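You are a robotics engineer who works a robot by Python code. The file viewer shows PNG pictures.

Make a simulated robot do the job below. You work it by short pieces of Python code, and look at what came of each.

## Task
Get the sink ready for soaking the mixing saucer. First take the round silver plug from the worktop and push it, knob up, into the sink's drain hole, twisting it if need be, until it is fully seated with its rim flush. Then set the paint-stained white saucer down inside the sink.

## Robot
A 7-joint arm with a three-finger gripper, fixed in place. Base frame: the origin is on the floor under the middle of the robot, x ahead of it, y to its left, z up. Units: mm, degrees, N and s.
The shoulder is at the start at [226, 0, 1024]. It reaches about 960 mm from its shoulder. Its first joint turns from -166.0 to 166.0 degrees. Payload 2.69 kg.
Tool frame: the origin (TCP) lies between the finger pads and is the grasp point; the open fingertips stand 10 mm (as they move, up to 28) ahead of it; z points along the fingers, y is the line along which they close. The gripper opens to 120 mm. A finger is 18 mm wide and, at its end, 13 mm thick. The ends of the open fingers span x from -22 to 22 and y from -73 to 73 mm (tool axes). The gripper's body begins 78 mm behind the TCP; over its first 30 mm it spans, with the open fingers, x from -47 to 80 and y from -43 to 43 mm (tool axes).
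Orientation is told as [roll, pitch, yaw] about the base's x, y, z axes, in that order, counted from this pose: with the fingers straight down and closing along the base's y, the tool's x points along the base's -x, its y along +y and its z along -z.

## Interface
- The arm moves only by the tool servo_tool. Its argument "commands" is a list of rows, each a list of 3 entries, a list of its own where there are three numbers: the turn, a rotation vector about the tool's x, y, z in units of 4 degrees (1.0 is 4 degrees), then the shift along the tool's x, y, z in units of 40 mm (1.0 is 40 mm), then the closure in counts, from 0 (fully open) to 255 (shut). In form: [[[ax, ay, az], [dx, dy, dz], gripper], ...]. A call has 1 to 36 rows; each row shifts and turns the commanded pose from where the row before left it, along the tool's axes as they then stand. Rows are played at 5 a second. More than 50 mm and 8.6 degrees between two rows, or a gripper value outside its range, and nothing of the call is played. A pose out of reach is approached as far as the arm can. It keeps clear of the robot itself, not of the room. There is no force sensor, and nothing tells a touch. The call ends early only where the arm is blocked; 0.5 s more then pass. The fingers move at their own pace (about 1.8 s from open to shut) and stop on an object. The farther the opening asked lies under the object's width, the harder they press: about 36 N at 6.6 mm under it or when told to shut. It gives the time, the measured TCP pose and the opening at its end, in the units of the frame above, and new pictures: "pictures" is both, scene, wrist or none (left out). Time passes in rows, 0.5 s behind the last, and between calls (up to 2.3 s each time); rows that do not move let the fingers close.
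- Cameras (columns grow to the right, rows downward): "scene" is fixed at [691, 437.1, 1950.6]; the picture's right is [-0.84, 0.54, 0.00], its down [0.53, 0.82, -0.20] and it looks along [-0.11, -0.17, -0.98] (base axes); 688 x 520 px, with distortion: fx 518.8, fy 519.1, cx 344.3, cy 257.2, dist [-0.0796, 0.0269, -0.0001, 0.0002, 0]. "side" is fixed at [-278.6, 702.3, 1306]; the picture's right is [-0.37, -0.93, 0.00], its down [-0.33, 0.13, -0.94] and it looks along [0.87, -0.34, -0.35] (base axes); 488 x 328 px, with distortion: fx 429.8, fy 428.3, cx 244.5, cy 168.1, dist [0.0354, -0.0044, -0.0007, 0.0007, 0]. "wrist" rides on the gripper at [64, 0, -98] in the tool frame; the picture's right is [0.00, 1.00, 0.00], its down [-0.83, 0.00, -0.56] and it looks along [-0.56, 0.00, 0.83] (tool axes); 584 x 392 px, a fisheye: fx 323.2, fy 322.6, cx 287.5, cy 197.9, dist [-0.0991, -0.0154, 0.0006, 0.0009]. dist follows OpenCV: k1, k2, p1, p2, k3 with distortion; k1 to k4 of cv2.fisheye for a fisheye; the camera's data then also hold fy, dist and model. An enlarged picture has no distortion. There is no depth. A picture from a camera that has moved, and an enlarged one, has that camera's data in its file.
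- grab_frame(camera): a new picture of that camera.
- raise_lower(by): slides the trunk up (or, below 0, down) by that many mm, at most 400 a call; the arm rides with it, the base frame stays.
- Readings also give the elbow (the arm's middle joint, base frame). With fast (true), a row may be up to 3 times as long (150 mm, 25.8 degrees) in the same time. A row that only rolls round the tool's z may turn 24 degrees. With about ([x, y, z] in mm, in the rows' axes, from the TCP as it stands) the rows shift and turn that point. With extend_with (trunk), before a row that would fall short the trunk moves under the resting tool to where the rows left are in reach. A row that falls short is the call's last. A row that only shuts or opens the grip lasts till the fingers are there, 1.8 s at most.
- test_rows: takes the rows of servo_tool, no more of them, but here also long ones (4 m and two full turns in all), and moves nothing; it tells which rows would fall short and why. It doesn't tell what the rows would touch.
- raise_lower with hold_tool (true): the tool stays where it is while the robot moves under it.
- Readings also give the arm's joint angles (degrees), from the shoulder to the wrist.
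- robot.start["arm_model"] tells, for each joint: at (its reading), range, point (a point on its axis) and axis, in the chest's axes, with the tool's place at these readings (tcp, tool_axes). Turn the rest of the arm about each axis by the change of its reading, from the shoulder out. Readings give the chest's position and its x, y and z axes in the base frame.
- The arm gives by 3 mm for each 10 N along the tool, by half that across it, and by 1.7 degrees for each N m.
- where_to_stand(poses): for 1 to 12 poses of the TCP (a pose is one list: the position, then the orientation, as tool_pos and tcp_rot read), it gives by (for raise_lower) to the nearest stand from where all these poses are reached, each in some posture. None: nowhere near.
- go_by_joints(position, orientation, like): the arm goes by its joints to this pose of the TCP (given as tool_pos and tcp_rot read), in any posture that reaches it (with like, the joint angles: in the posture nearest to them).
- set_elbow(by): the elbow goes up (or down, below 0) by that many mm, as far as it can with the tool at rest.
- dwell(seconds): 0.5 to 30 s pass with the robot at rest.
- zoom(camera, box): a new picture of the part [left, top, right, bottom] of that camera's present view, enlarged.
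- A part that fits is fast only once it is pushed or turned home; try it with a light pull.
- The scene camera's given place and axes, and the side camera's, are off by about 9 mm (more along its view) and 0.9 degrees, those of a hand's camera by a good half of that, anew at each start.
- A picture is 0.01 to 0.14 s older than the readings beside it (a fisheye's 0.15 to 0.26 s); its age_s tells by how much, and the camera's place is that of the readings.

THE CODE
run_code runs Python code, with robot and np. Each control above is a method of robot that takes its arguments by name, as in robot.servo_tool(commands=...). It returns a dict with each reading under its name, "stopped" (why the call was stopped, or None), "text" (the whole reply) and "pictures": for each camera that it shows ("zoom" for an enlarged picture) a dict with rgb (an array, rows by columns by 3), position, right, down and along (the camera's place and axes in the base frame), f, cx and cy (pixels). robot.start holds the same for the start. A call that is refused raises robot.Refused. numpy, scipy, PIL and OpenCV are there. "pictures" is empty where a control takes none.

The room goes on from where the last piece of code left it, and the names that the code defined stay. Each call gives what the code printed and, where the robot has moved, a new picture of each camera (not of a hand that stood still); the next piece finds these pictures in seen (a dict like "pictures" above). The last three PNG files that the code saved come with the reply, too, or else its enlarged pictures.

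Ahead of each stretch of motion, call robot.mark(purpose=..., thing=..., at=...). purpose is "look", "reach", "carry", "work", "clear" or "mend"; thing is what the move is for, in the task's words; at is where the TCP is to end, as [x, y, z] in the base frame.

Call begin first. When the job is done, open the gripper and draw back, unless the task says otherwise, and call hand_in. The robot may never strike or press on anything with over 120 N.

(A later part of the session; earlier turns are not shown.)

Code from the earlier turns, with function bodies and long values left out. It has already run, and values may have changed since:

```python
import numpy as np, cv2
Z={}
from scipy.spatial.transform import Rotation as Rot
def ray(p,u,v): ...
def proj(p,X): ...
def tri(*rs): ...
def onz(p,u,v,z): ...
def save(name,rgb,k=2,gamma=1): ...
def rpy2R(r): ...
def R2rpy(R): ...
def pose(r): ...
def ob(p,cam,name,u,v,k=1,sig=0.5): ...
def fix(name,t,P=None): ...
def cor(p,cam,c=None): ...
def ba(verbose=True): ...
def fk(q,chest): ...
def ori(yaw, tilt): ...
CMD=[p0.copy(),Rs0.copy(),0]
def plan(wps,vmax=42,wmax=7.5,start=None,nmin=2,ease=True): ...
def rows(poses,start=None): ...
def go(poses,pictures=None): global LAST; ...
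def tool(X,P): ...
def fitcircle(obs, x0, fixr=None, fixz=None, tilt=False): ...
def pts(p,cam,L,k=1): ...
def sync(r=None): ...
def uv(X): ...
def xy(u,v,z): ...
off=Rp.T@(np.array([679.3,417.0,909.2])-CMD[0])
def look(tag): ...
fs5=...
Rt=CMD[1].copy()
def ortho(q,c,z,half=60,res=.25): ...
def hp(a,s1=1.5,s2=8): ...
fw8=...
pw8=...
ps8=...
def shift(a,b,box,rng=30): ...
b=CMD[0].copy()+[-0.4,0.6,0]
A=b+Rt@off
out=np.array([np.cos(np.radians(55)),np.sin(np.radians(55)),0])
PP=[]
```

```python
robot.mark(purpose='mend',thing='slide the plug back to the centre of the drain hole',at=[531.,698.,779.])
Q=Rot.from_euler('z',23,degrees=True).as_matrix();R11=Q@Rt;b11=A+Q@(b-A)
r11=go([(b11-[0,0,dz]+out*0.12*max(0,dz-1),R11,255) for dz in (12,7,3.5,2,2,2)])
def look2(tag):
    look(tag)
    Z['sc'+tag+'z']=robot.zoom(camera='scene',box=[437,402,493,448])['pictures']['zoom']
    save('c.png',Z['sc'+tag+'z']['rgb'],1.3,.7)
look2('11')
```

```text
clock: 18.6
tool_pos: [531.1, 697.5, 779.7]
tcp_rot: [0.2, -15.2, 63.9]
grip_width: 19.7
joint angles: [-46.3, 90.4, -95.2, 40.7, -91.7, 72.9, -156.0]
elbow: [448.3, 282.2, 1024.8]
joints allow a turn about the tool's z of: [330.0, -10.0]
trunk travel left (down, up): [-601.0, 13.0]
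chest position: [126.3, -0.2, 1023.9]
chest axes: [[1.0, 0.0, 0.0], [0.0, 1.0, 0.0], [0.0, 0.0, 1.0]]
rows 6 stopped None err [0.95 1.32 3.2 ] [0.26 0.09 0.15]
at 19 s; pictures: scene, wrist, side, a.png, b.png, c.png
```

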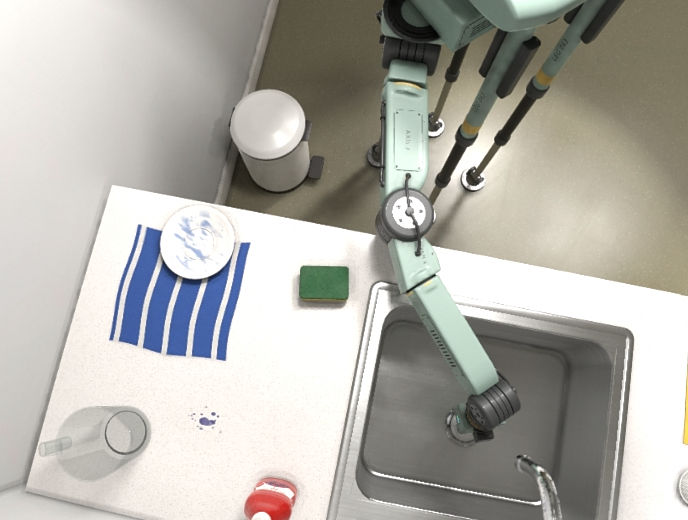

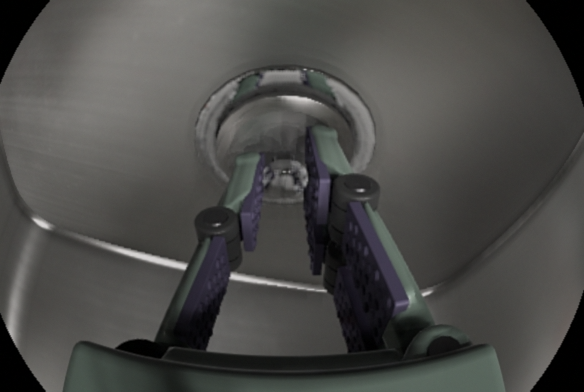

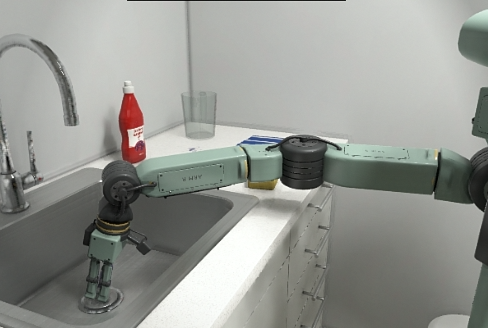

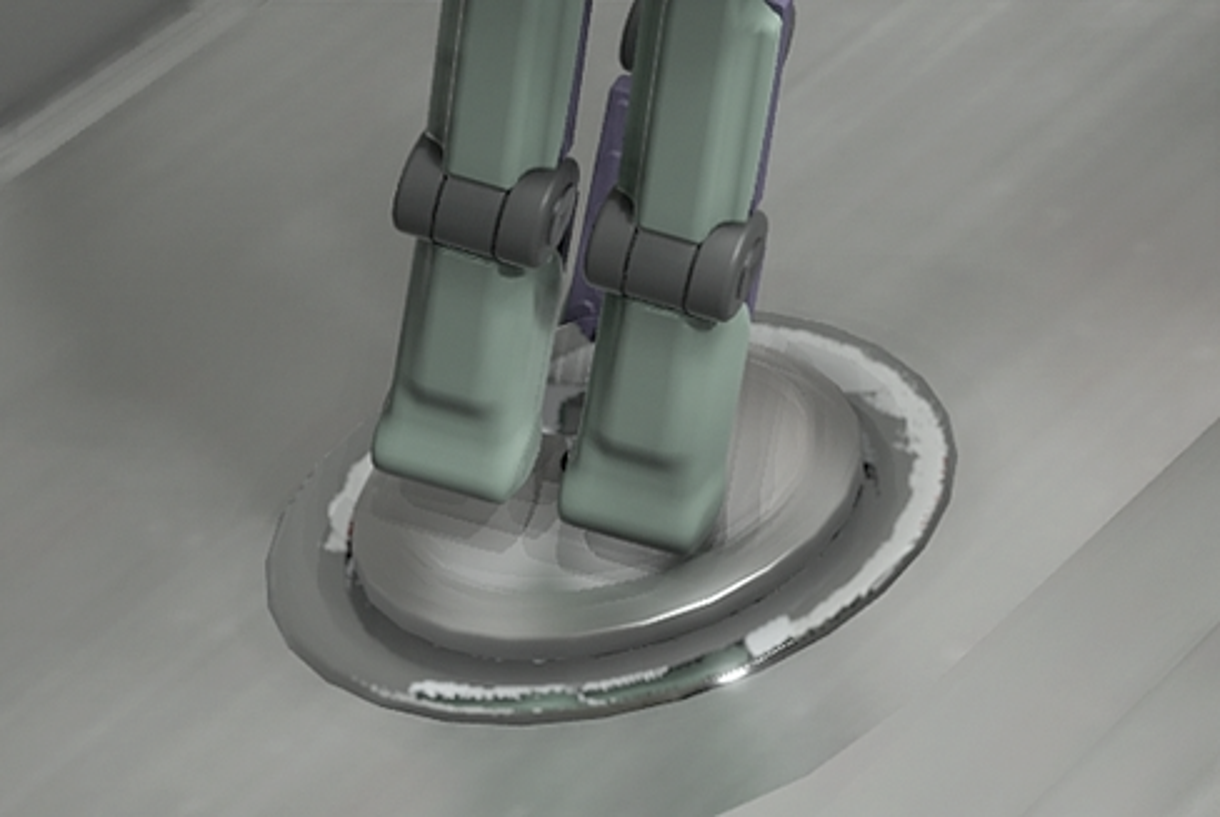

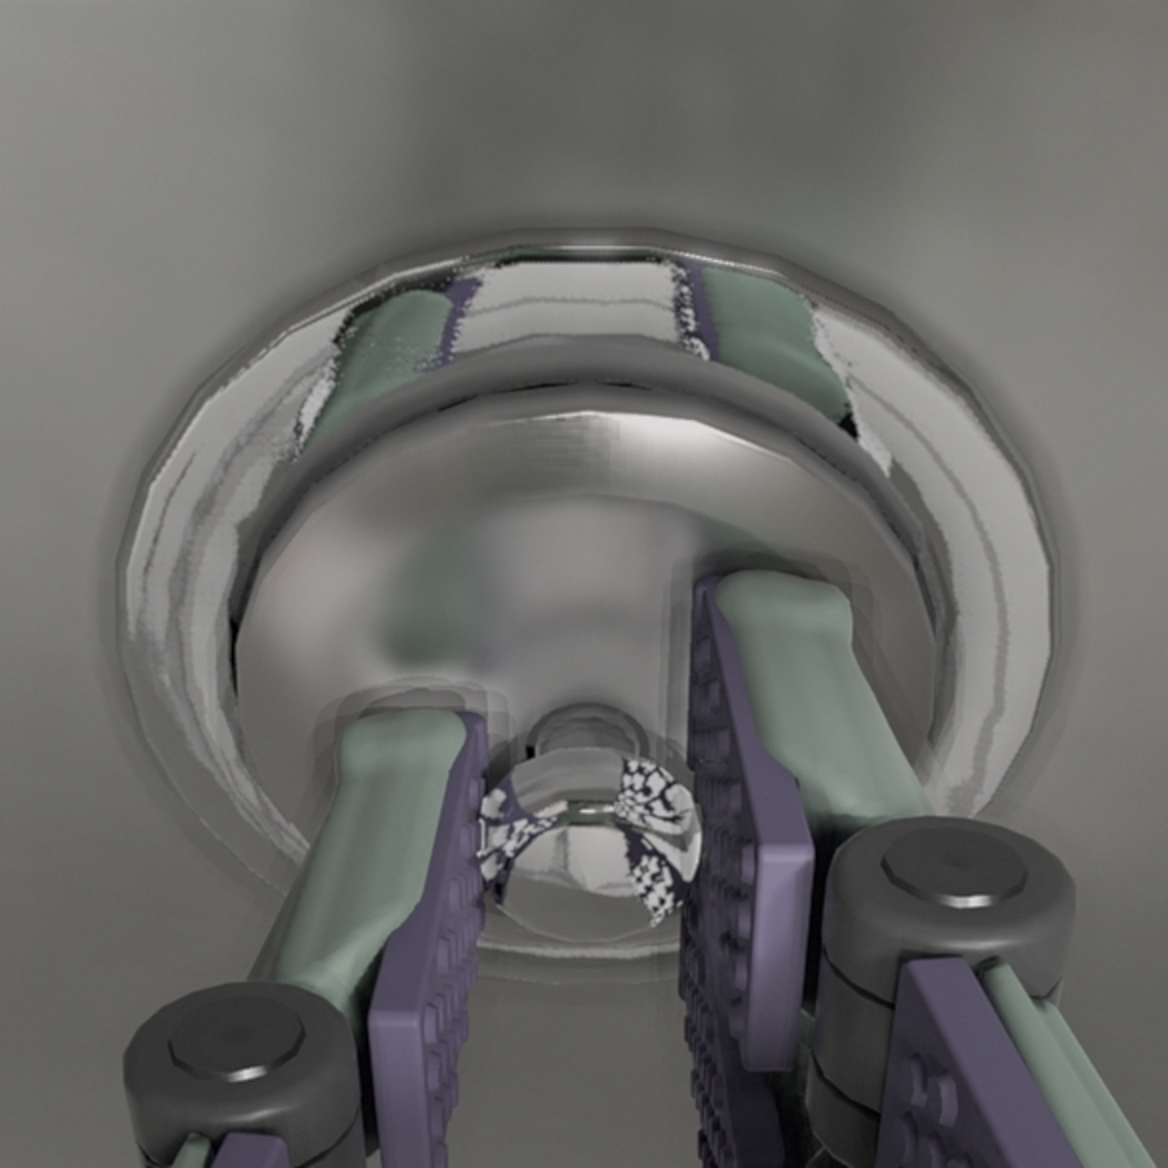

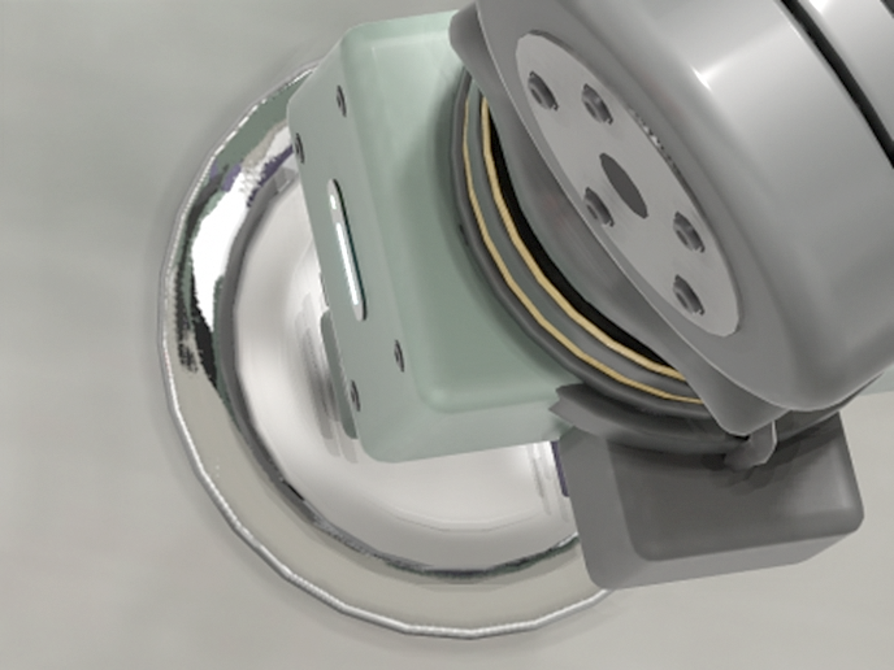

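```python
robot.mark(purpose='work',thing='push the plug home in the drain hole',at=[531.,698.,779.])
r12=go([(b11-[0,0,dz]+out*0.10*max(0,dz-1),R11,255) for dz in (6,10,13.5,16,16,16)])
look2('12')
```

```text
clock: 19.9
tool_pos: [531.3, 697.4, 779.4]
tcp_rot: [0.6, -15.2, 63.9]
grip_width: 19.7
joint angles: [-46.8, 90.1, -95.0, 39.3, -91.4, 72.8, -156.9]
elbow: [448.0, 286.0, 1017.6]
joints allow a turn about the tool's z of: [330.0, -10.0]
trunk travel left (down, up): [-601.0, 13.0]
chest position: [124.5, -1.6, 1023.7]
chest axes: [[1.0, 0.0, 0.0016], [0.0, 1.0, 0.0023], [-0.0016, -0.0023, 1.0]]
rows 6 stopped None err [ 0.35  0.09 16.9 ] [0.43 0.43 0.26]
at 20 s; pictures: scene, wrist, side, a.png, b.png, c.png
```

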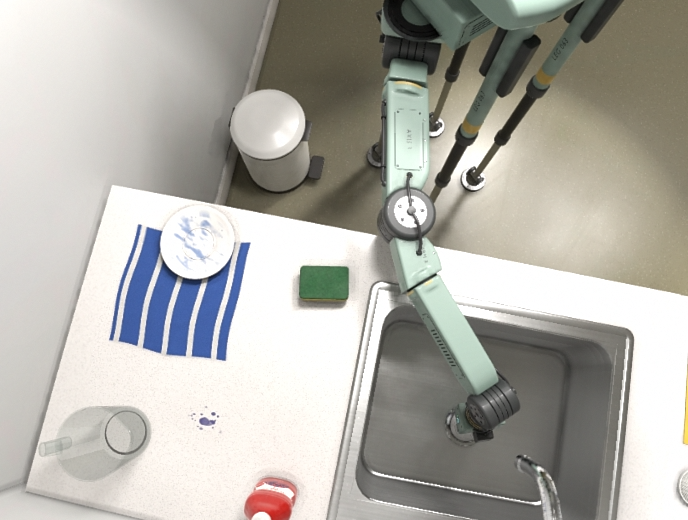

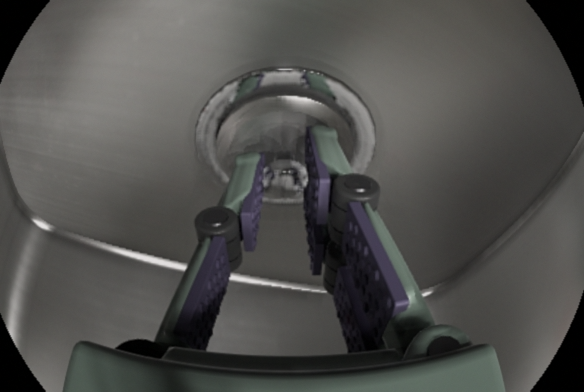

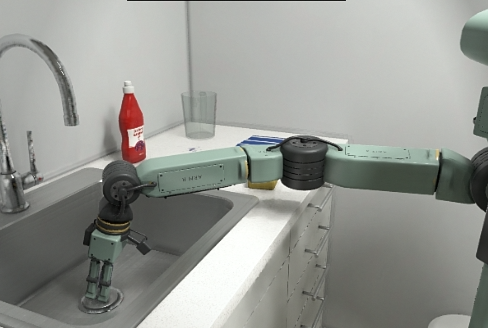

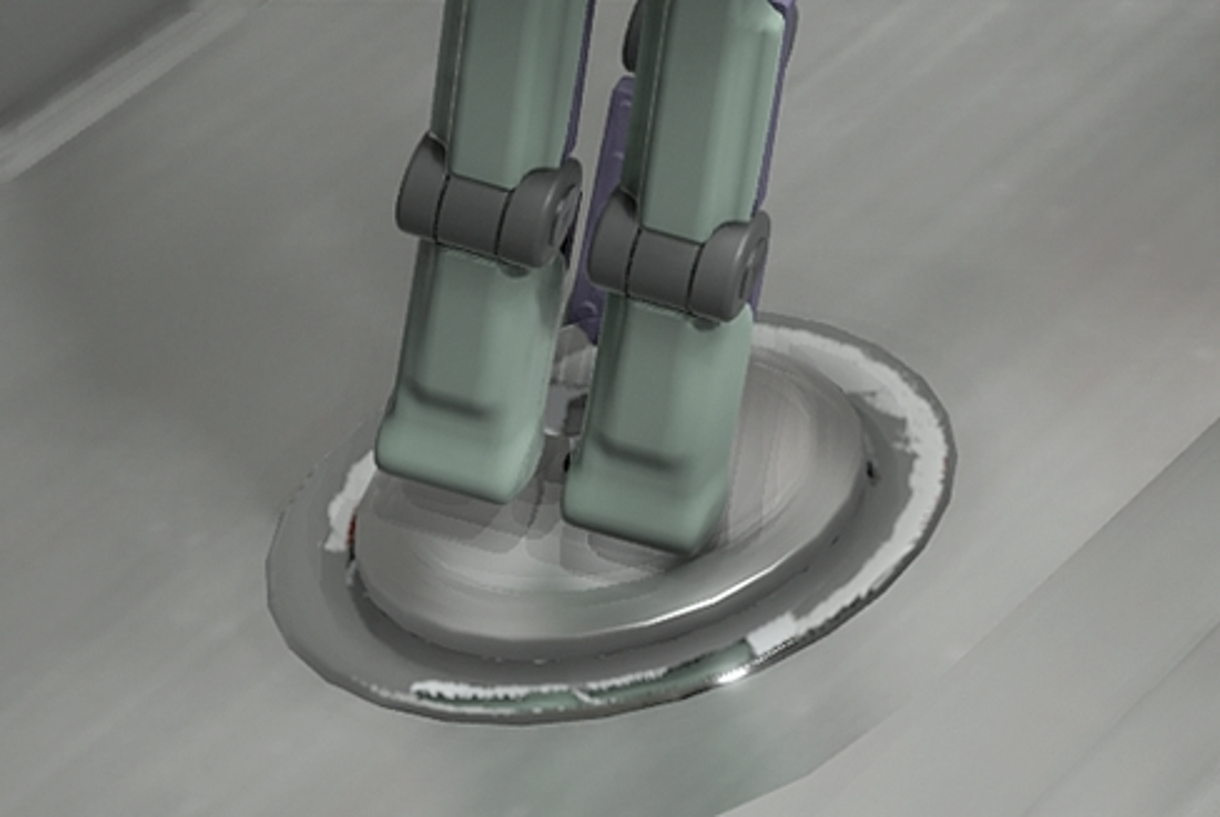

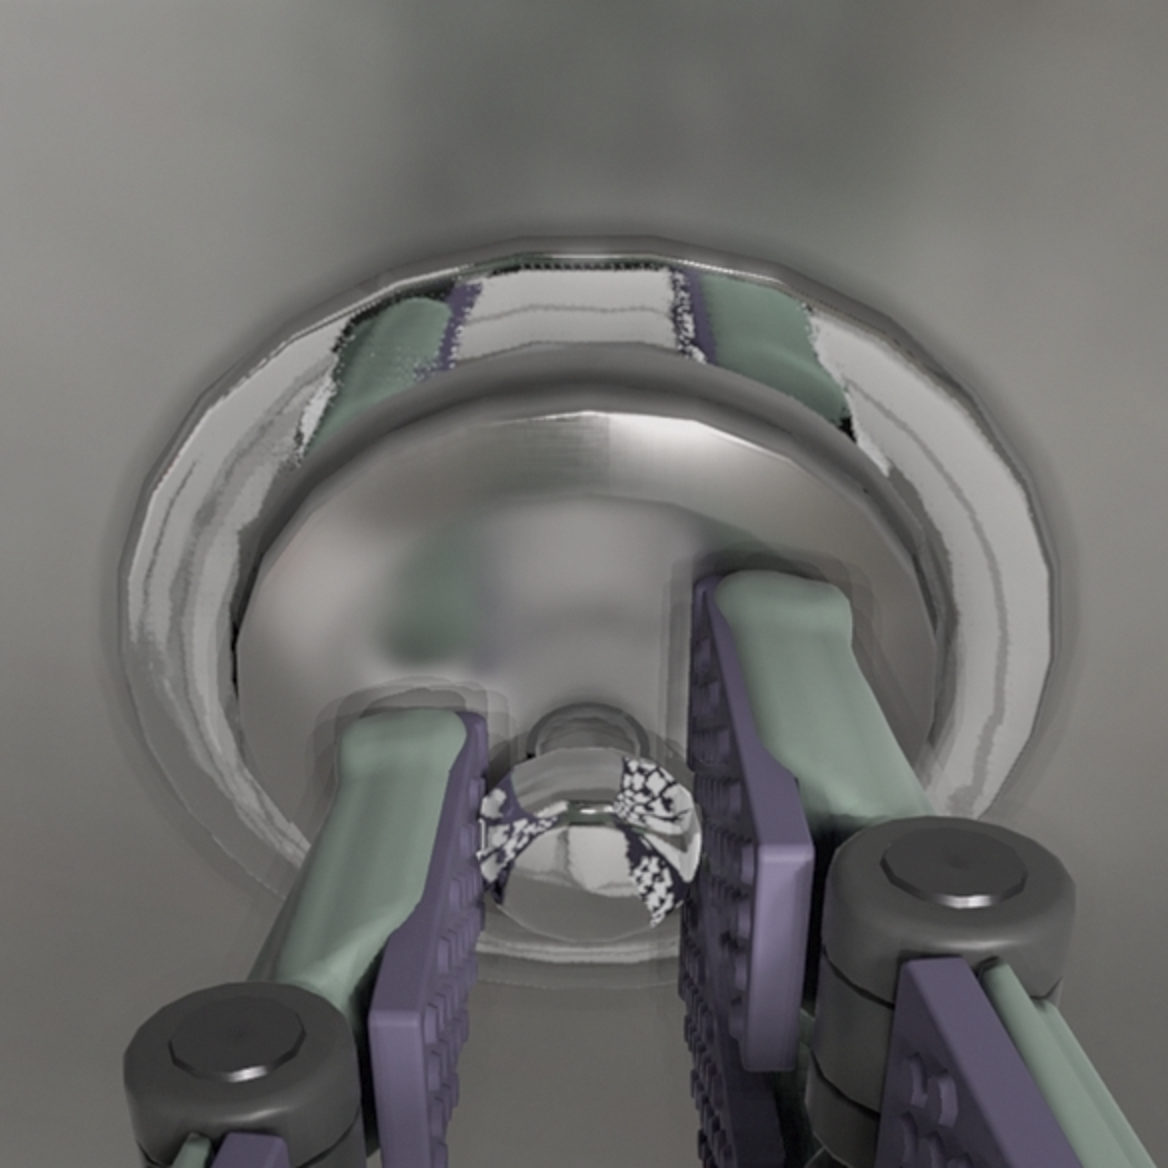

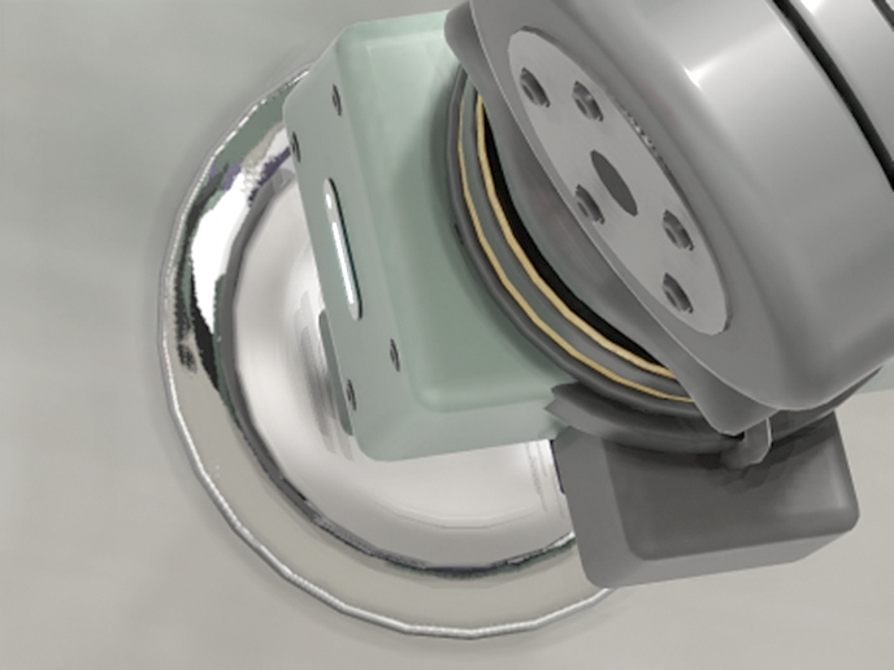

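```python
robot.mark(purpose='clear',thing='round silver plug',at=[535.,660.,840.])
PP=[(b11-[0,0,dz]+out*0.10*max(0,dz-1),R11,255) for dz in (11,6,2,0.3)]
PP+=[(PP[-1][0],R11,175)]
r13=go(PP)
look2('13')
```

```text
clock: 21.4
tool_pos: [529.0, 696.7, 779.5]
tcp_rot: [0.0, -15.1, 63.9]
grip_width: 37.6
joint angles: [-46.2, 90.5, -95.3, 41.0, -91.7, 73.1, -155.7]
elbow: [449.8, 282.3, 1022.7]
joints allow a turn about the tool's z of: [320.0, -10.0]
trunk travel left (down, up): [-601.0, 13.0]
chest position: [125.3, 0.1, 1024.2]
chest axes: [[1.0, 0.0, 0.0001], [0.0, 1.0, 0.0002], [-0.0001, -0.0002, 1.0]]
rows 5 stopped None err [-1.08  0.62  1.3 ] [ 0.09 -0.04  0.1 ]
at 21 s; pictures: scene, wrist, side, a.png, b.png, c.png
```

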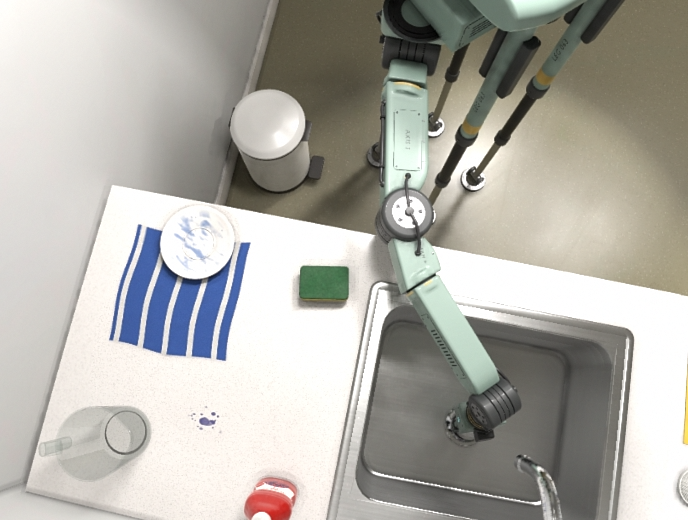

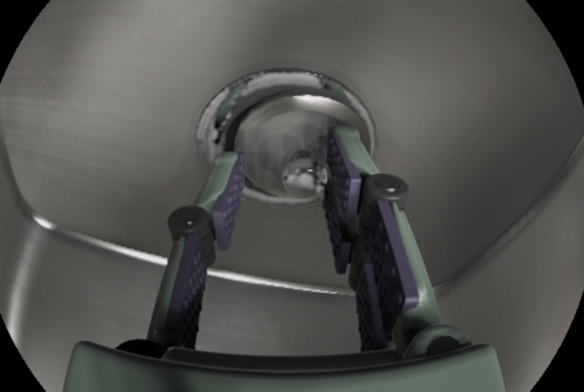

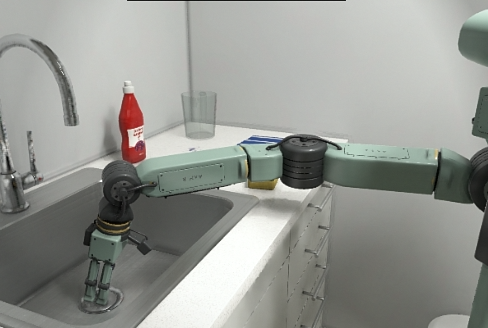

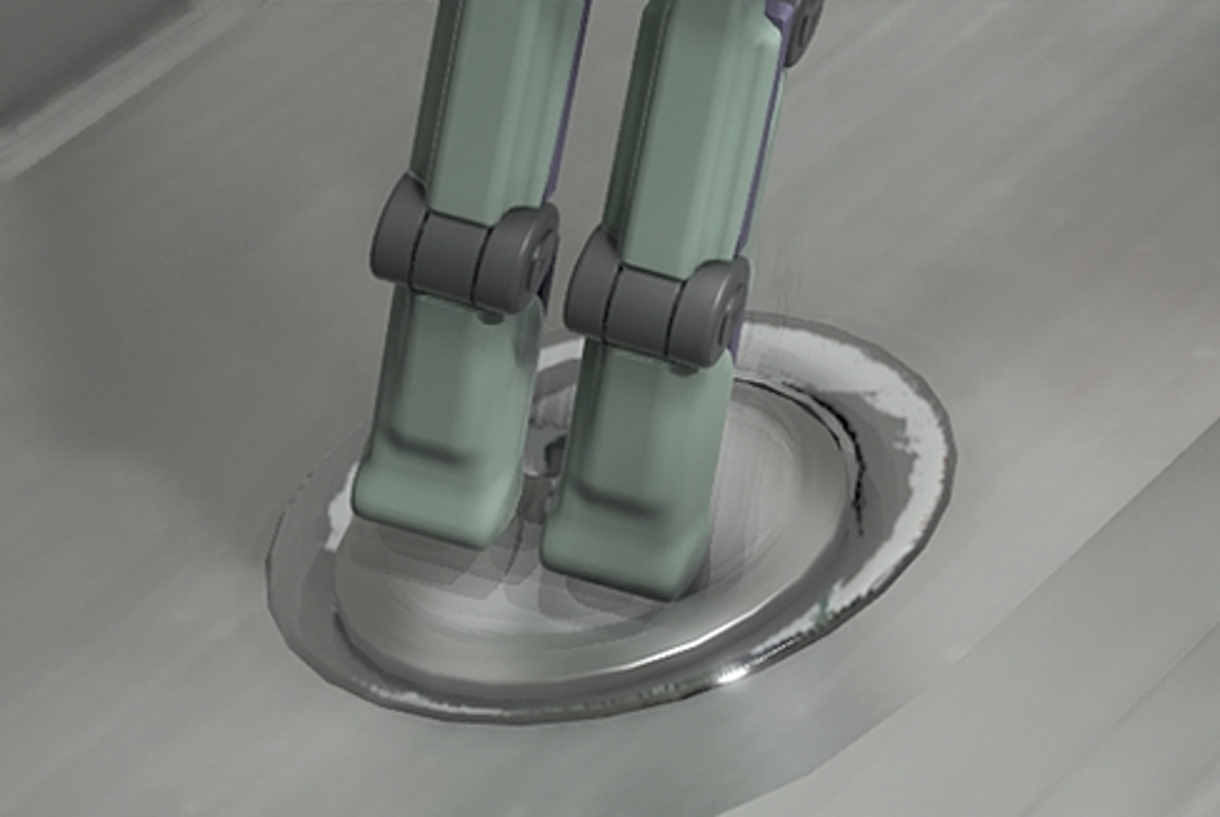

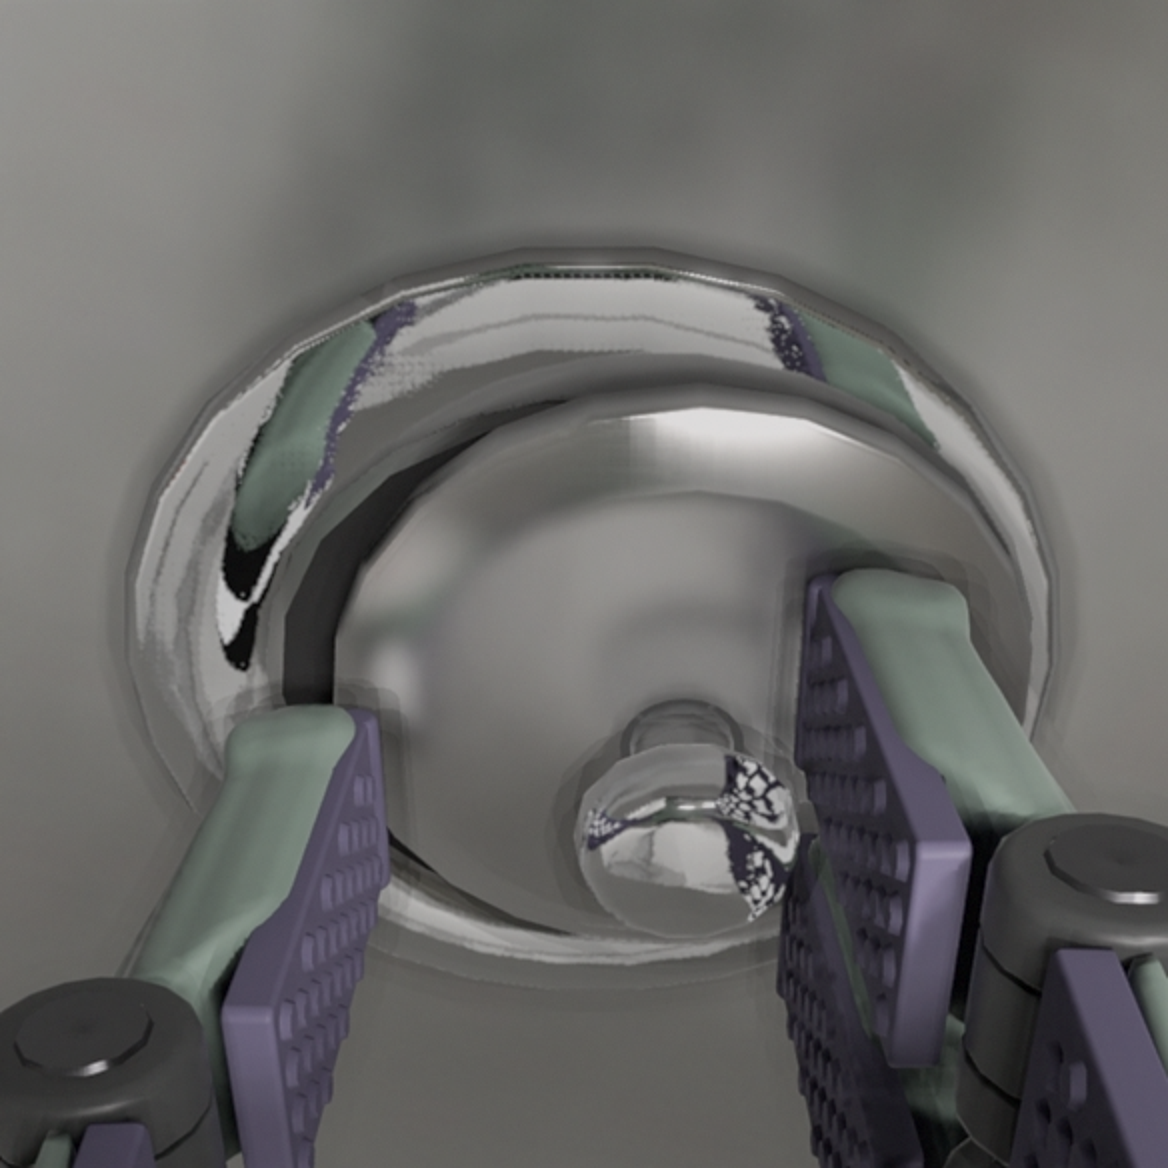

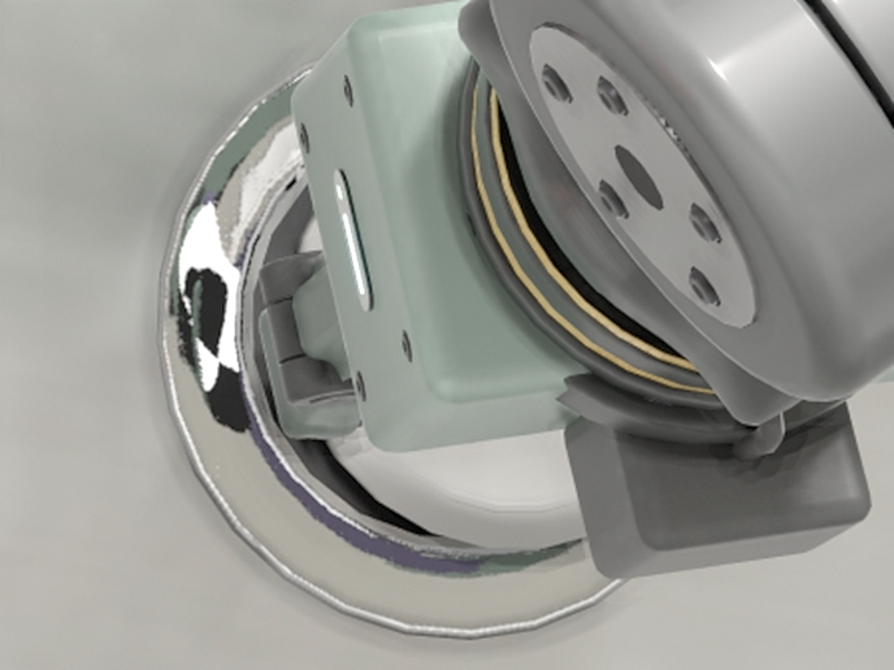

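```python
Z['sa_sc']=robot.zoom(camera='scene',box=[145,198,250,288])['pictures']['zoom']
save('a.png',Z['sa_sc']['rgb'],2,1.6)
save('b.png',Z['ssaucer']['rgb'][80:240,40:400],3.6,1.6)
save('c.png',Z['w_towel']['rgb'][180:330,150:340],6,1.3)
```

```text
at 21 s; pictures: a.png, b.png, c.png
```

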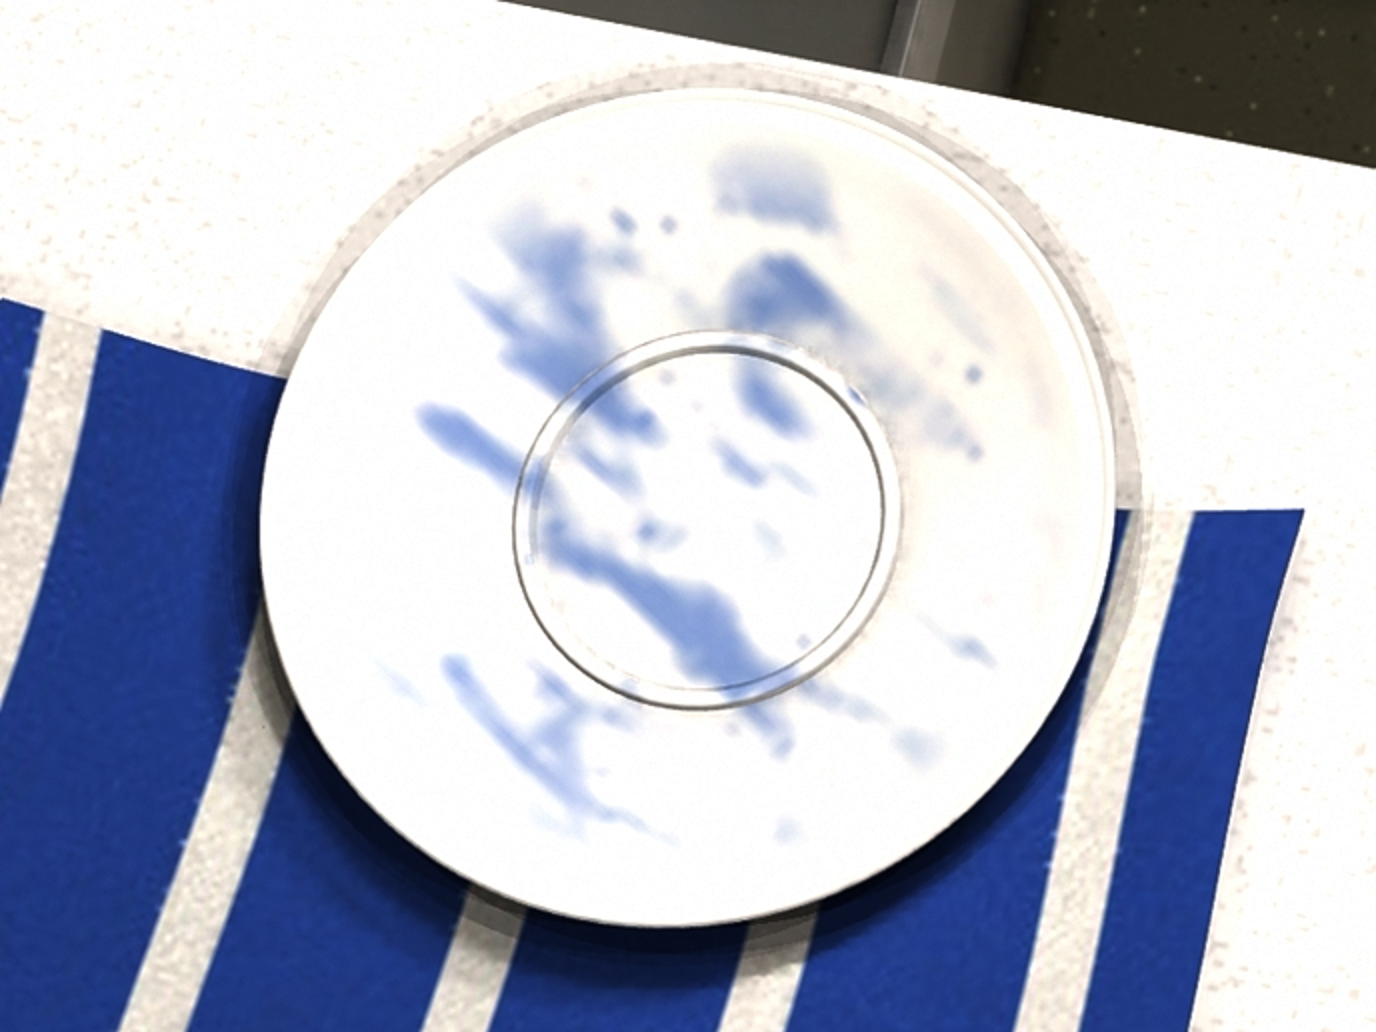

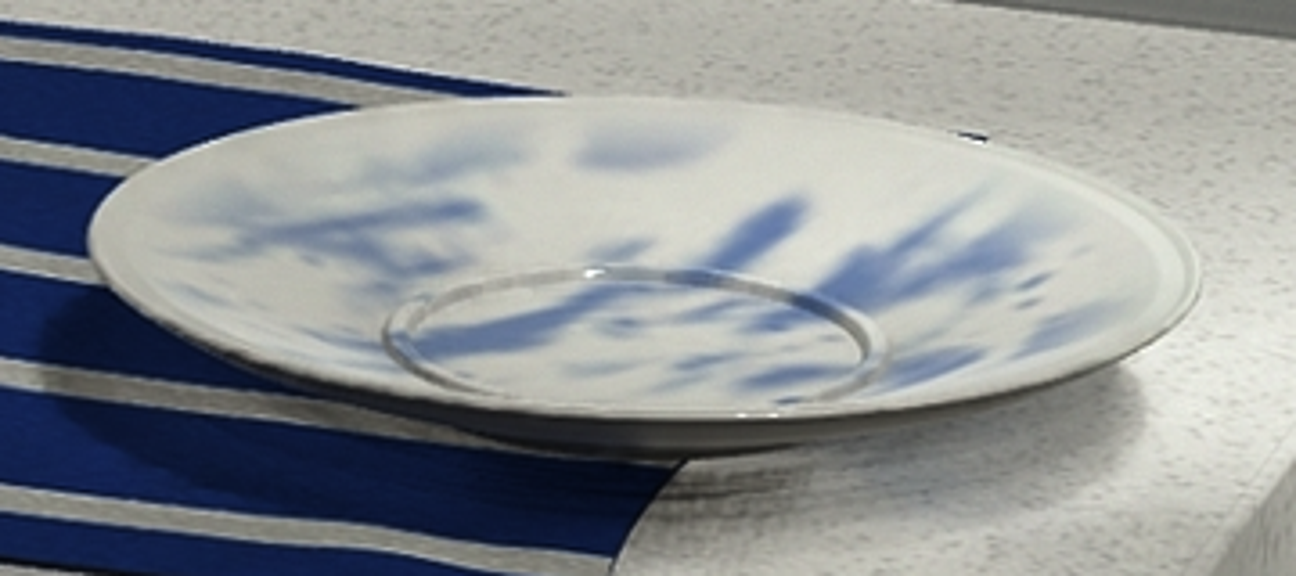

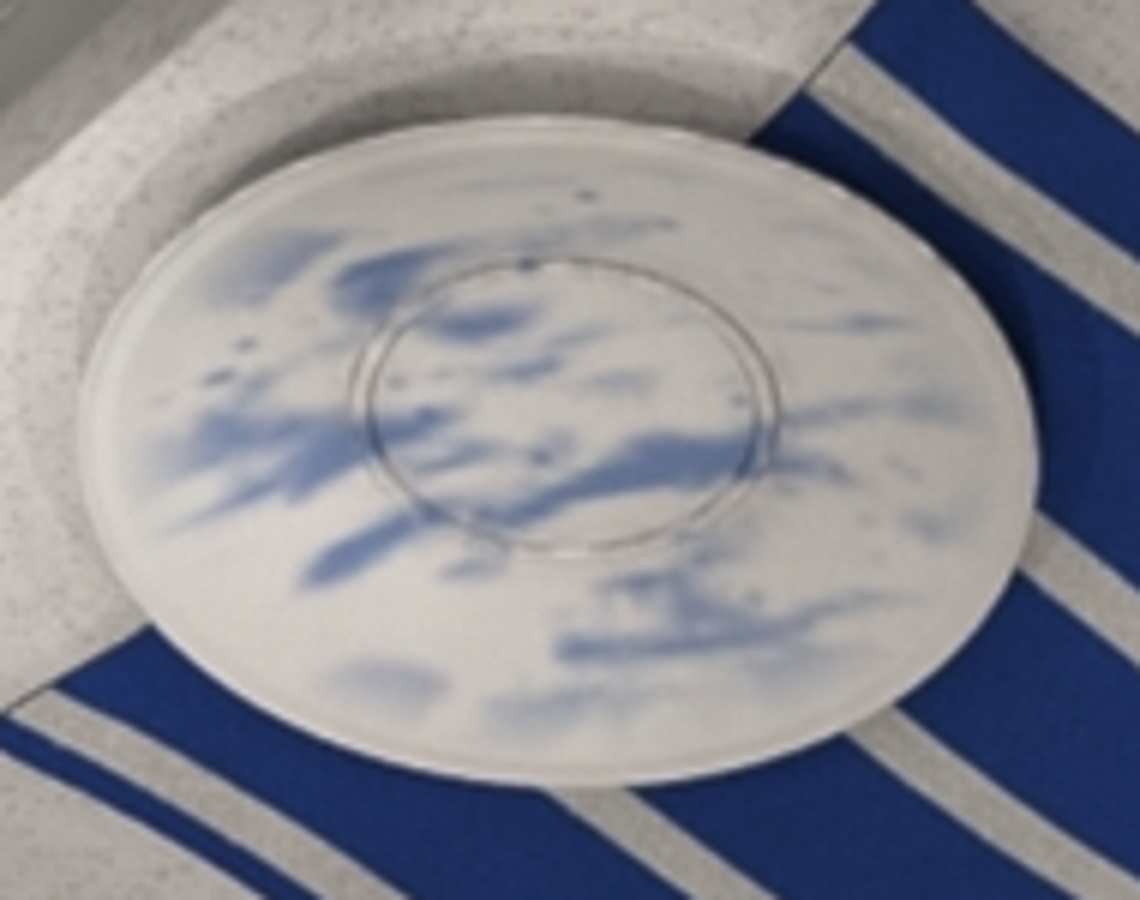

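```python
robot.mark(purpose='mend',thing='slide the plug back to the centre of the drain hole',at=[530.,698.,782.])
b14=CMD[0]+out*1.0+[0,0,3.2]
r14=go([(b14,R11,175),(b14,R11,190),(b14,R11,205),(b14,R11,255),(b14,R11,255)])
look2('14')
```

```text
clock: 23.3
tool_pos: [530.6, 697.2, 783.0]
tcp_rot: [0.1, -15.0, 63.9]
grip_width: 20.2
joint angles: [-46.7, 90.6, -95.2, 39.8, -91.5, 73.3, -156.4]
elbow: [448.0, 284.9, 1025.4]
joints allow a turn about the tool's z of: [330.0, -10.0]
trunk travel left (down, up): [-601.0, 13.0]
chest position: [125.4, 0.3, 1024.2]
chest axes: [[1.0, 0.0, 0.0], [0.0, 1.0, 0.0], [0.0, 0.0, 1.0]]
rows 5 stopped None err [-0.06  0.3   1.6 ] [0.04 0.09 0.13]
at 23 s; pictures: scene, wrist, side, a.png, b.png, c.png
```

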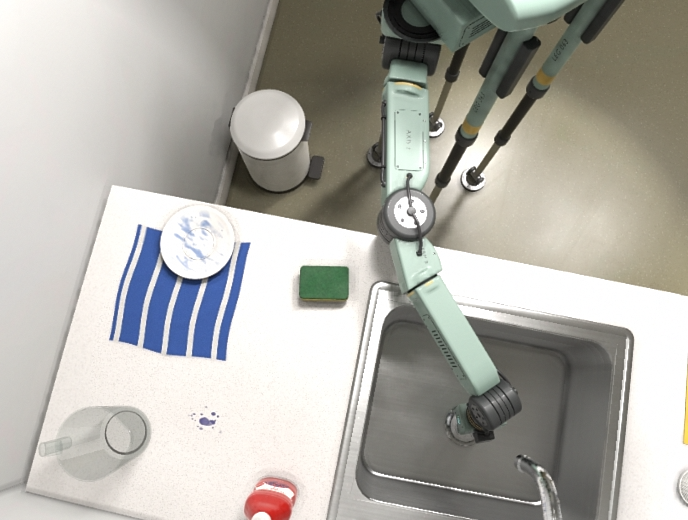

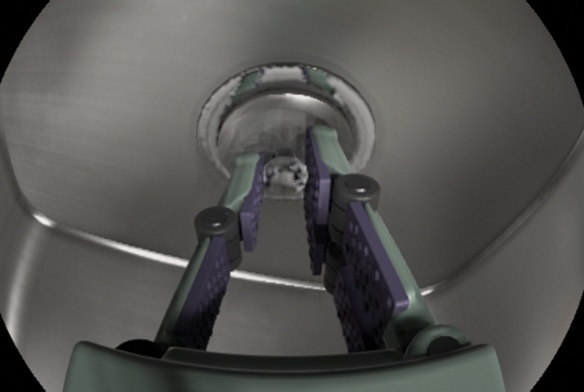

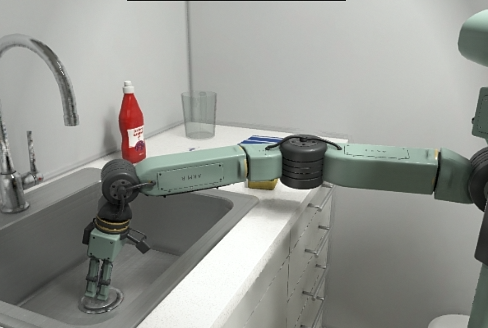

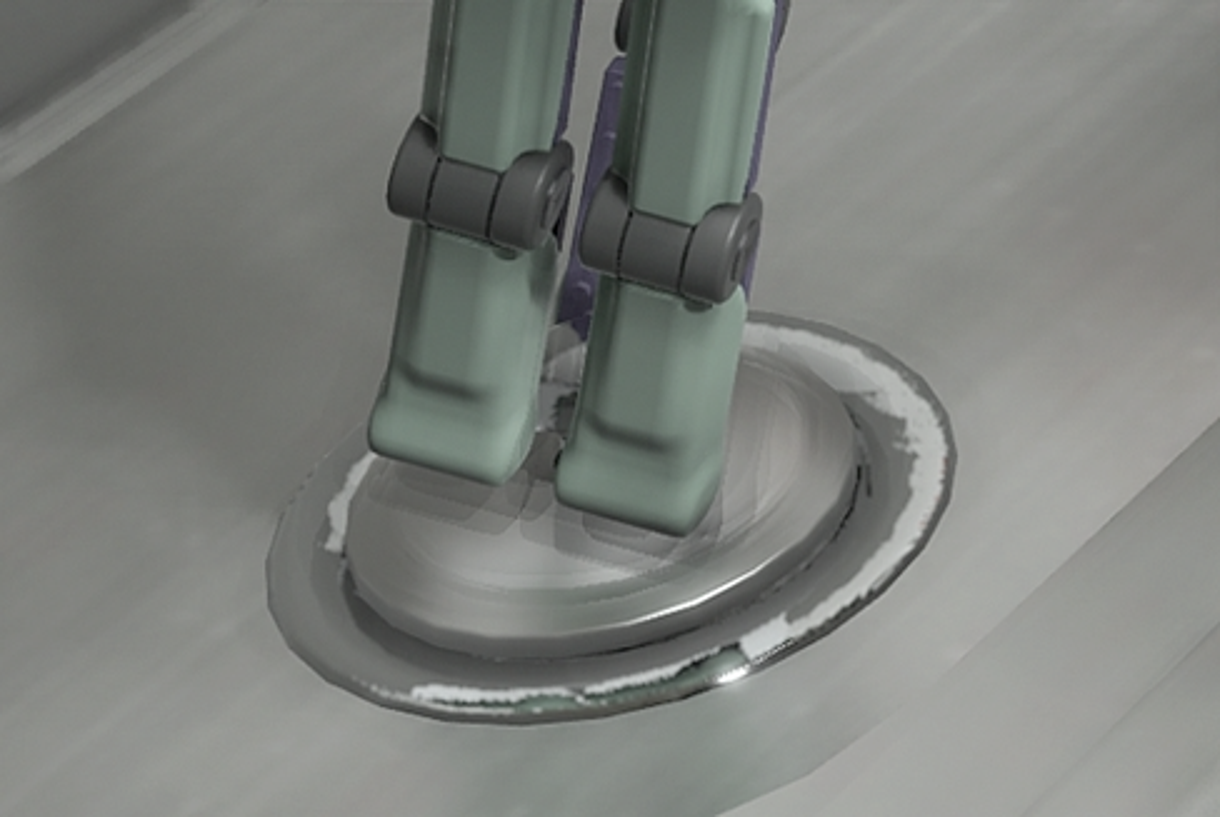

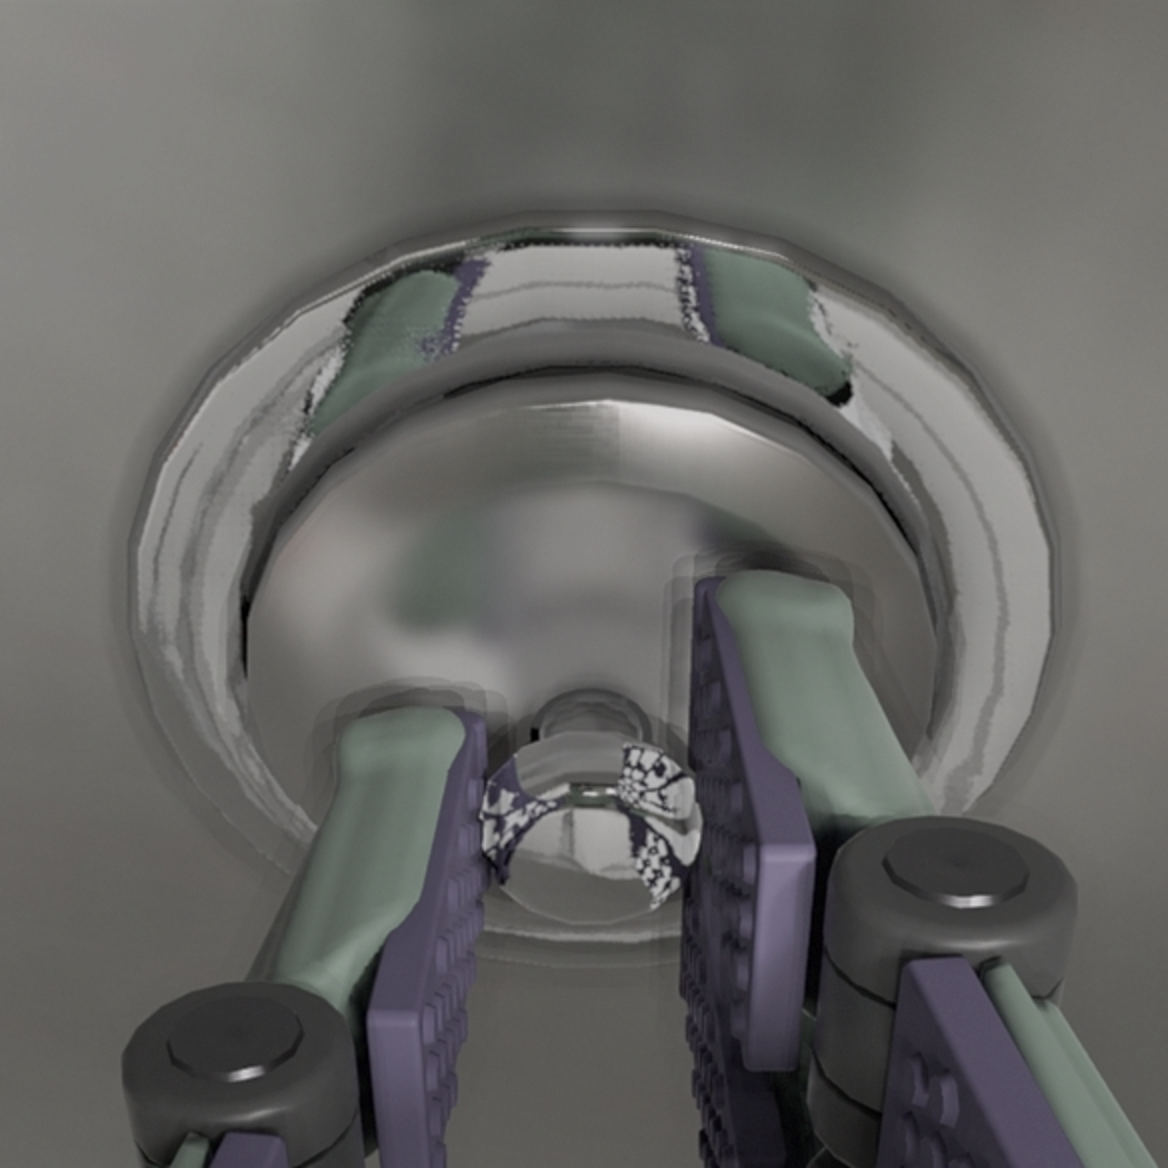

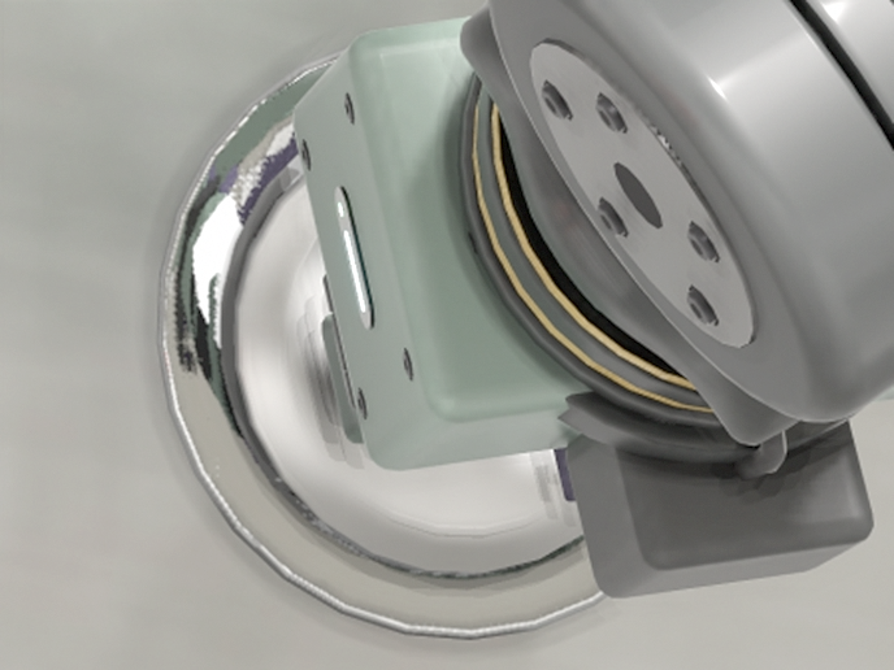

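```python
robot.mark(purpose='work',thing='seat the plug in the drain hole',at=[530.,696.,782.])
b15=b14+[0,-0.8,0]
PP=[(b15+[0,0,0.3],R11,255)]+[(b15-[0,0,dz]+out*0.10*max(0,dz-1),R11,255) for dz in (3,7,7,3,0.3,0.0)]
r15=go(PP)
robot.mark(purpose='clear',thing='round silver plug',at=[535.,660.,840.])
r15=go([(b15,R11,185)])
look2('15')
```

```text
clock: 24.8
tool_pos: [530.3, 696.7, 783.0]
tcp_rot: [0.1, -15.1, 63.9]
grip_width: 20.2
joint angles: [-46.5, 90.7, -95.2, 40.3, -91.6, 73.3, -156.2]
elbow: [449.7, 285.3, 1020.7]
joints allow a turn about the tool's z of: [330.0, -10.0]
trunk travel left (down, up): [-601.0, 13.0]
chest position: [125.4, 0.3, 1024.0]
chest axes: [[1.0, 0.0, 0.0], [0.0, 1.0, 0.0], [0.0, 0.0, 1.0]]
rows 7 stopped None err [-0.36  0.6   1.6 ] [0.13 0.04 0.13]
clock: 25.4
tool_pos: [530.3, 696.7, 783.0]
tcp_rot: [0.1, -15.1, 63.9]
grip_width: 33.6
joint angles: [-46.5, 90.7, -95.2, 40.3, -91.6, 73.3, -156.2]
elbow: [449.7, 285.3, 1020.7]
joints allow a turn about the tool's z of: [330.0, -10.0]
trunk travel left (down, up): [-601.0, 13.0]
chest position: [125.4, 0.3, 1024.2]
chest axes: [[1.0, 0.0, 0.0], [0.0, 1.0, 0.0], [0.0, 0.0, 1.0]]
rows 1 stopped None err [-0.36  0.6   1.6 ] [0.13 0.04 0.13]
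at 25 s; pictures: scene, wrist, side, a.png, b.png, c.png
```

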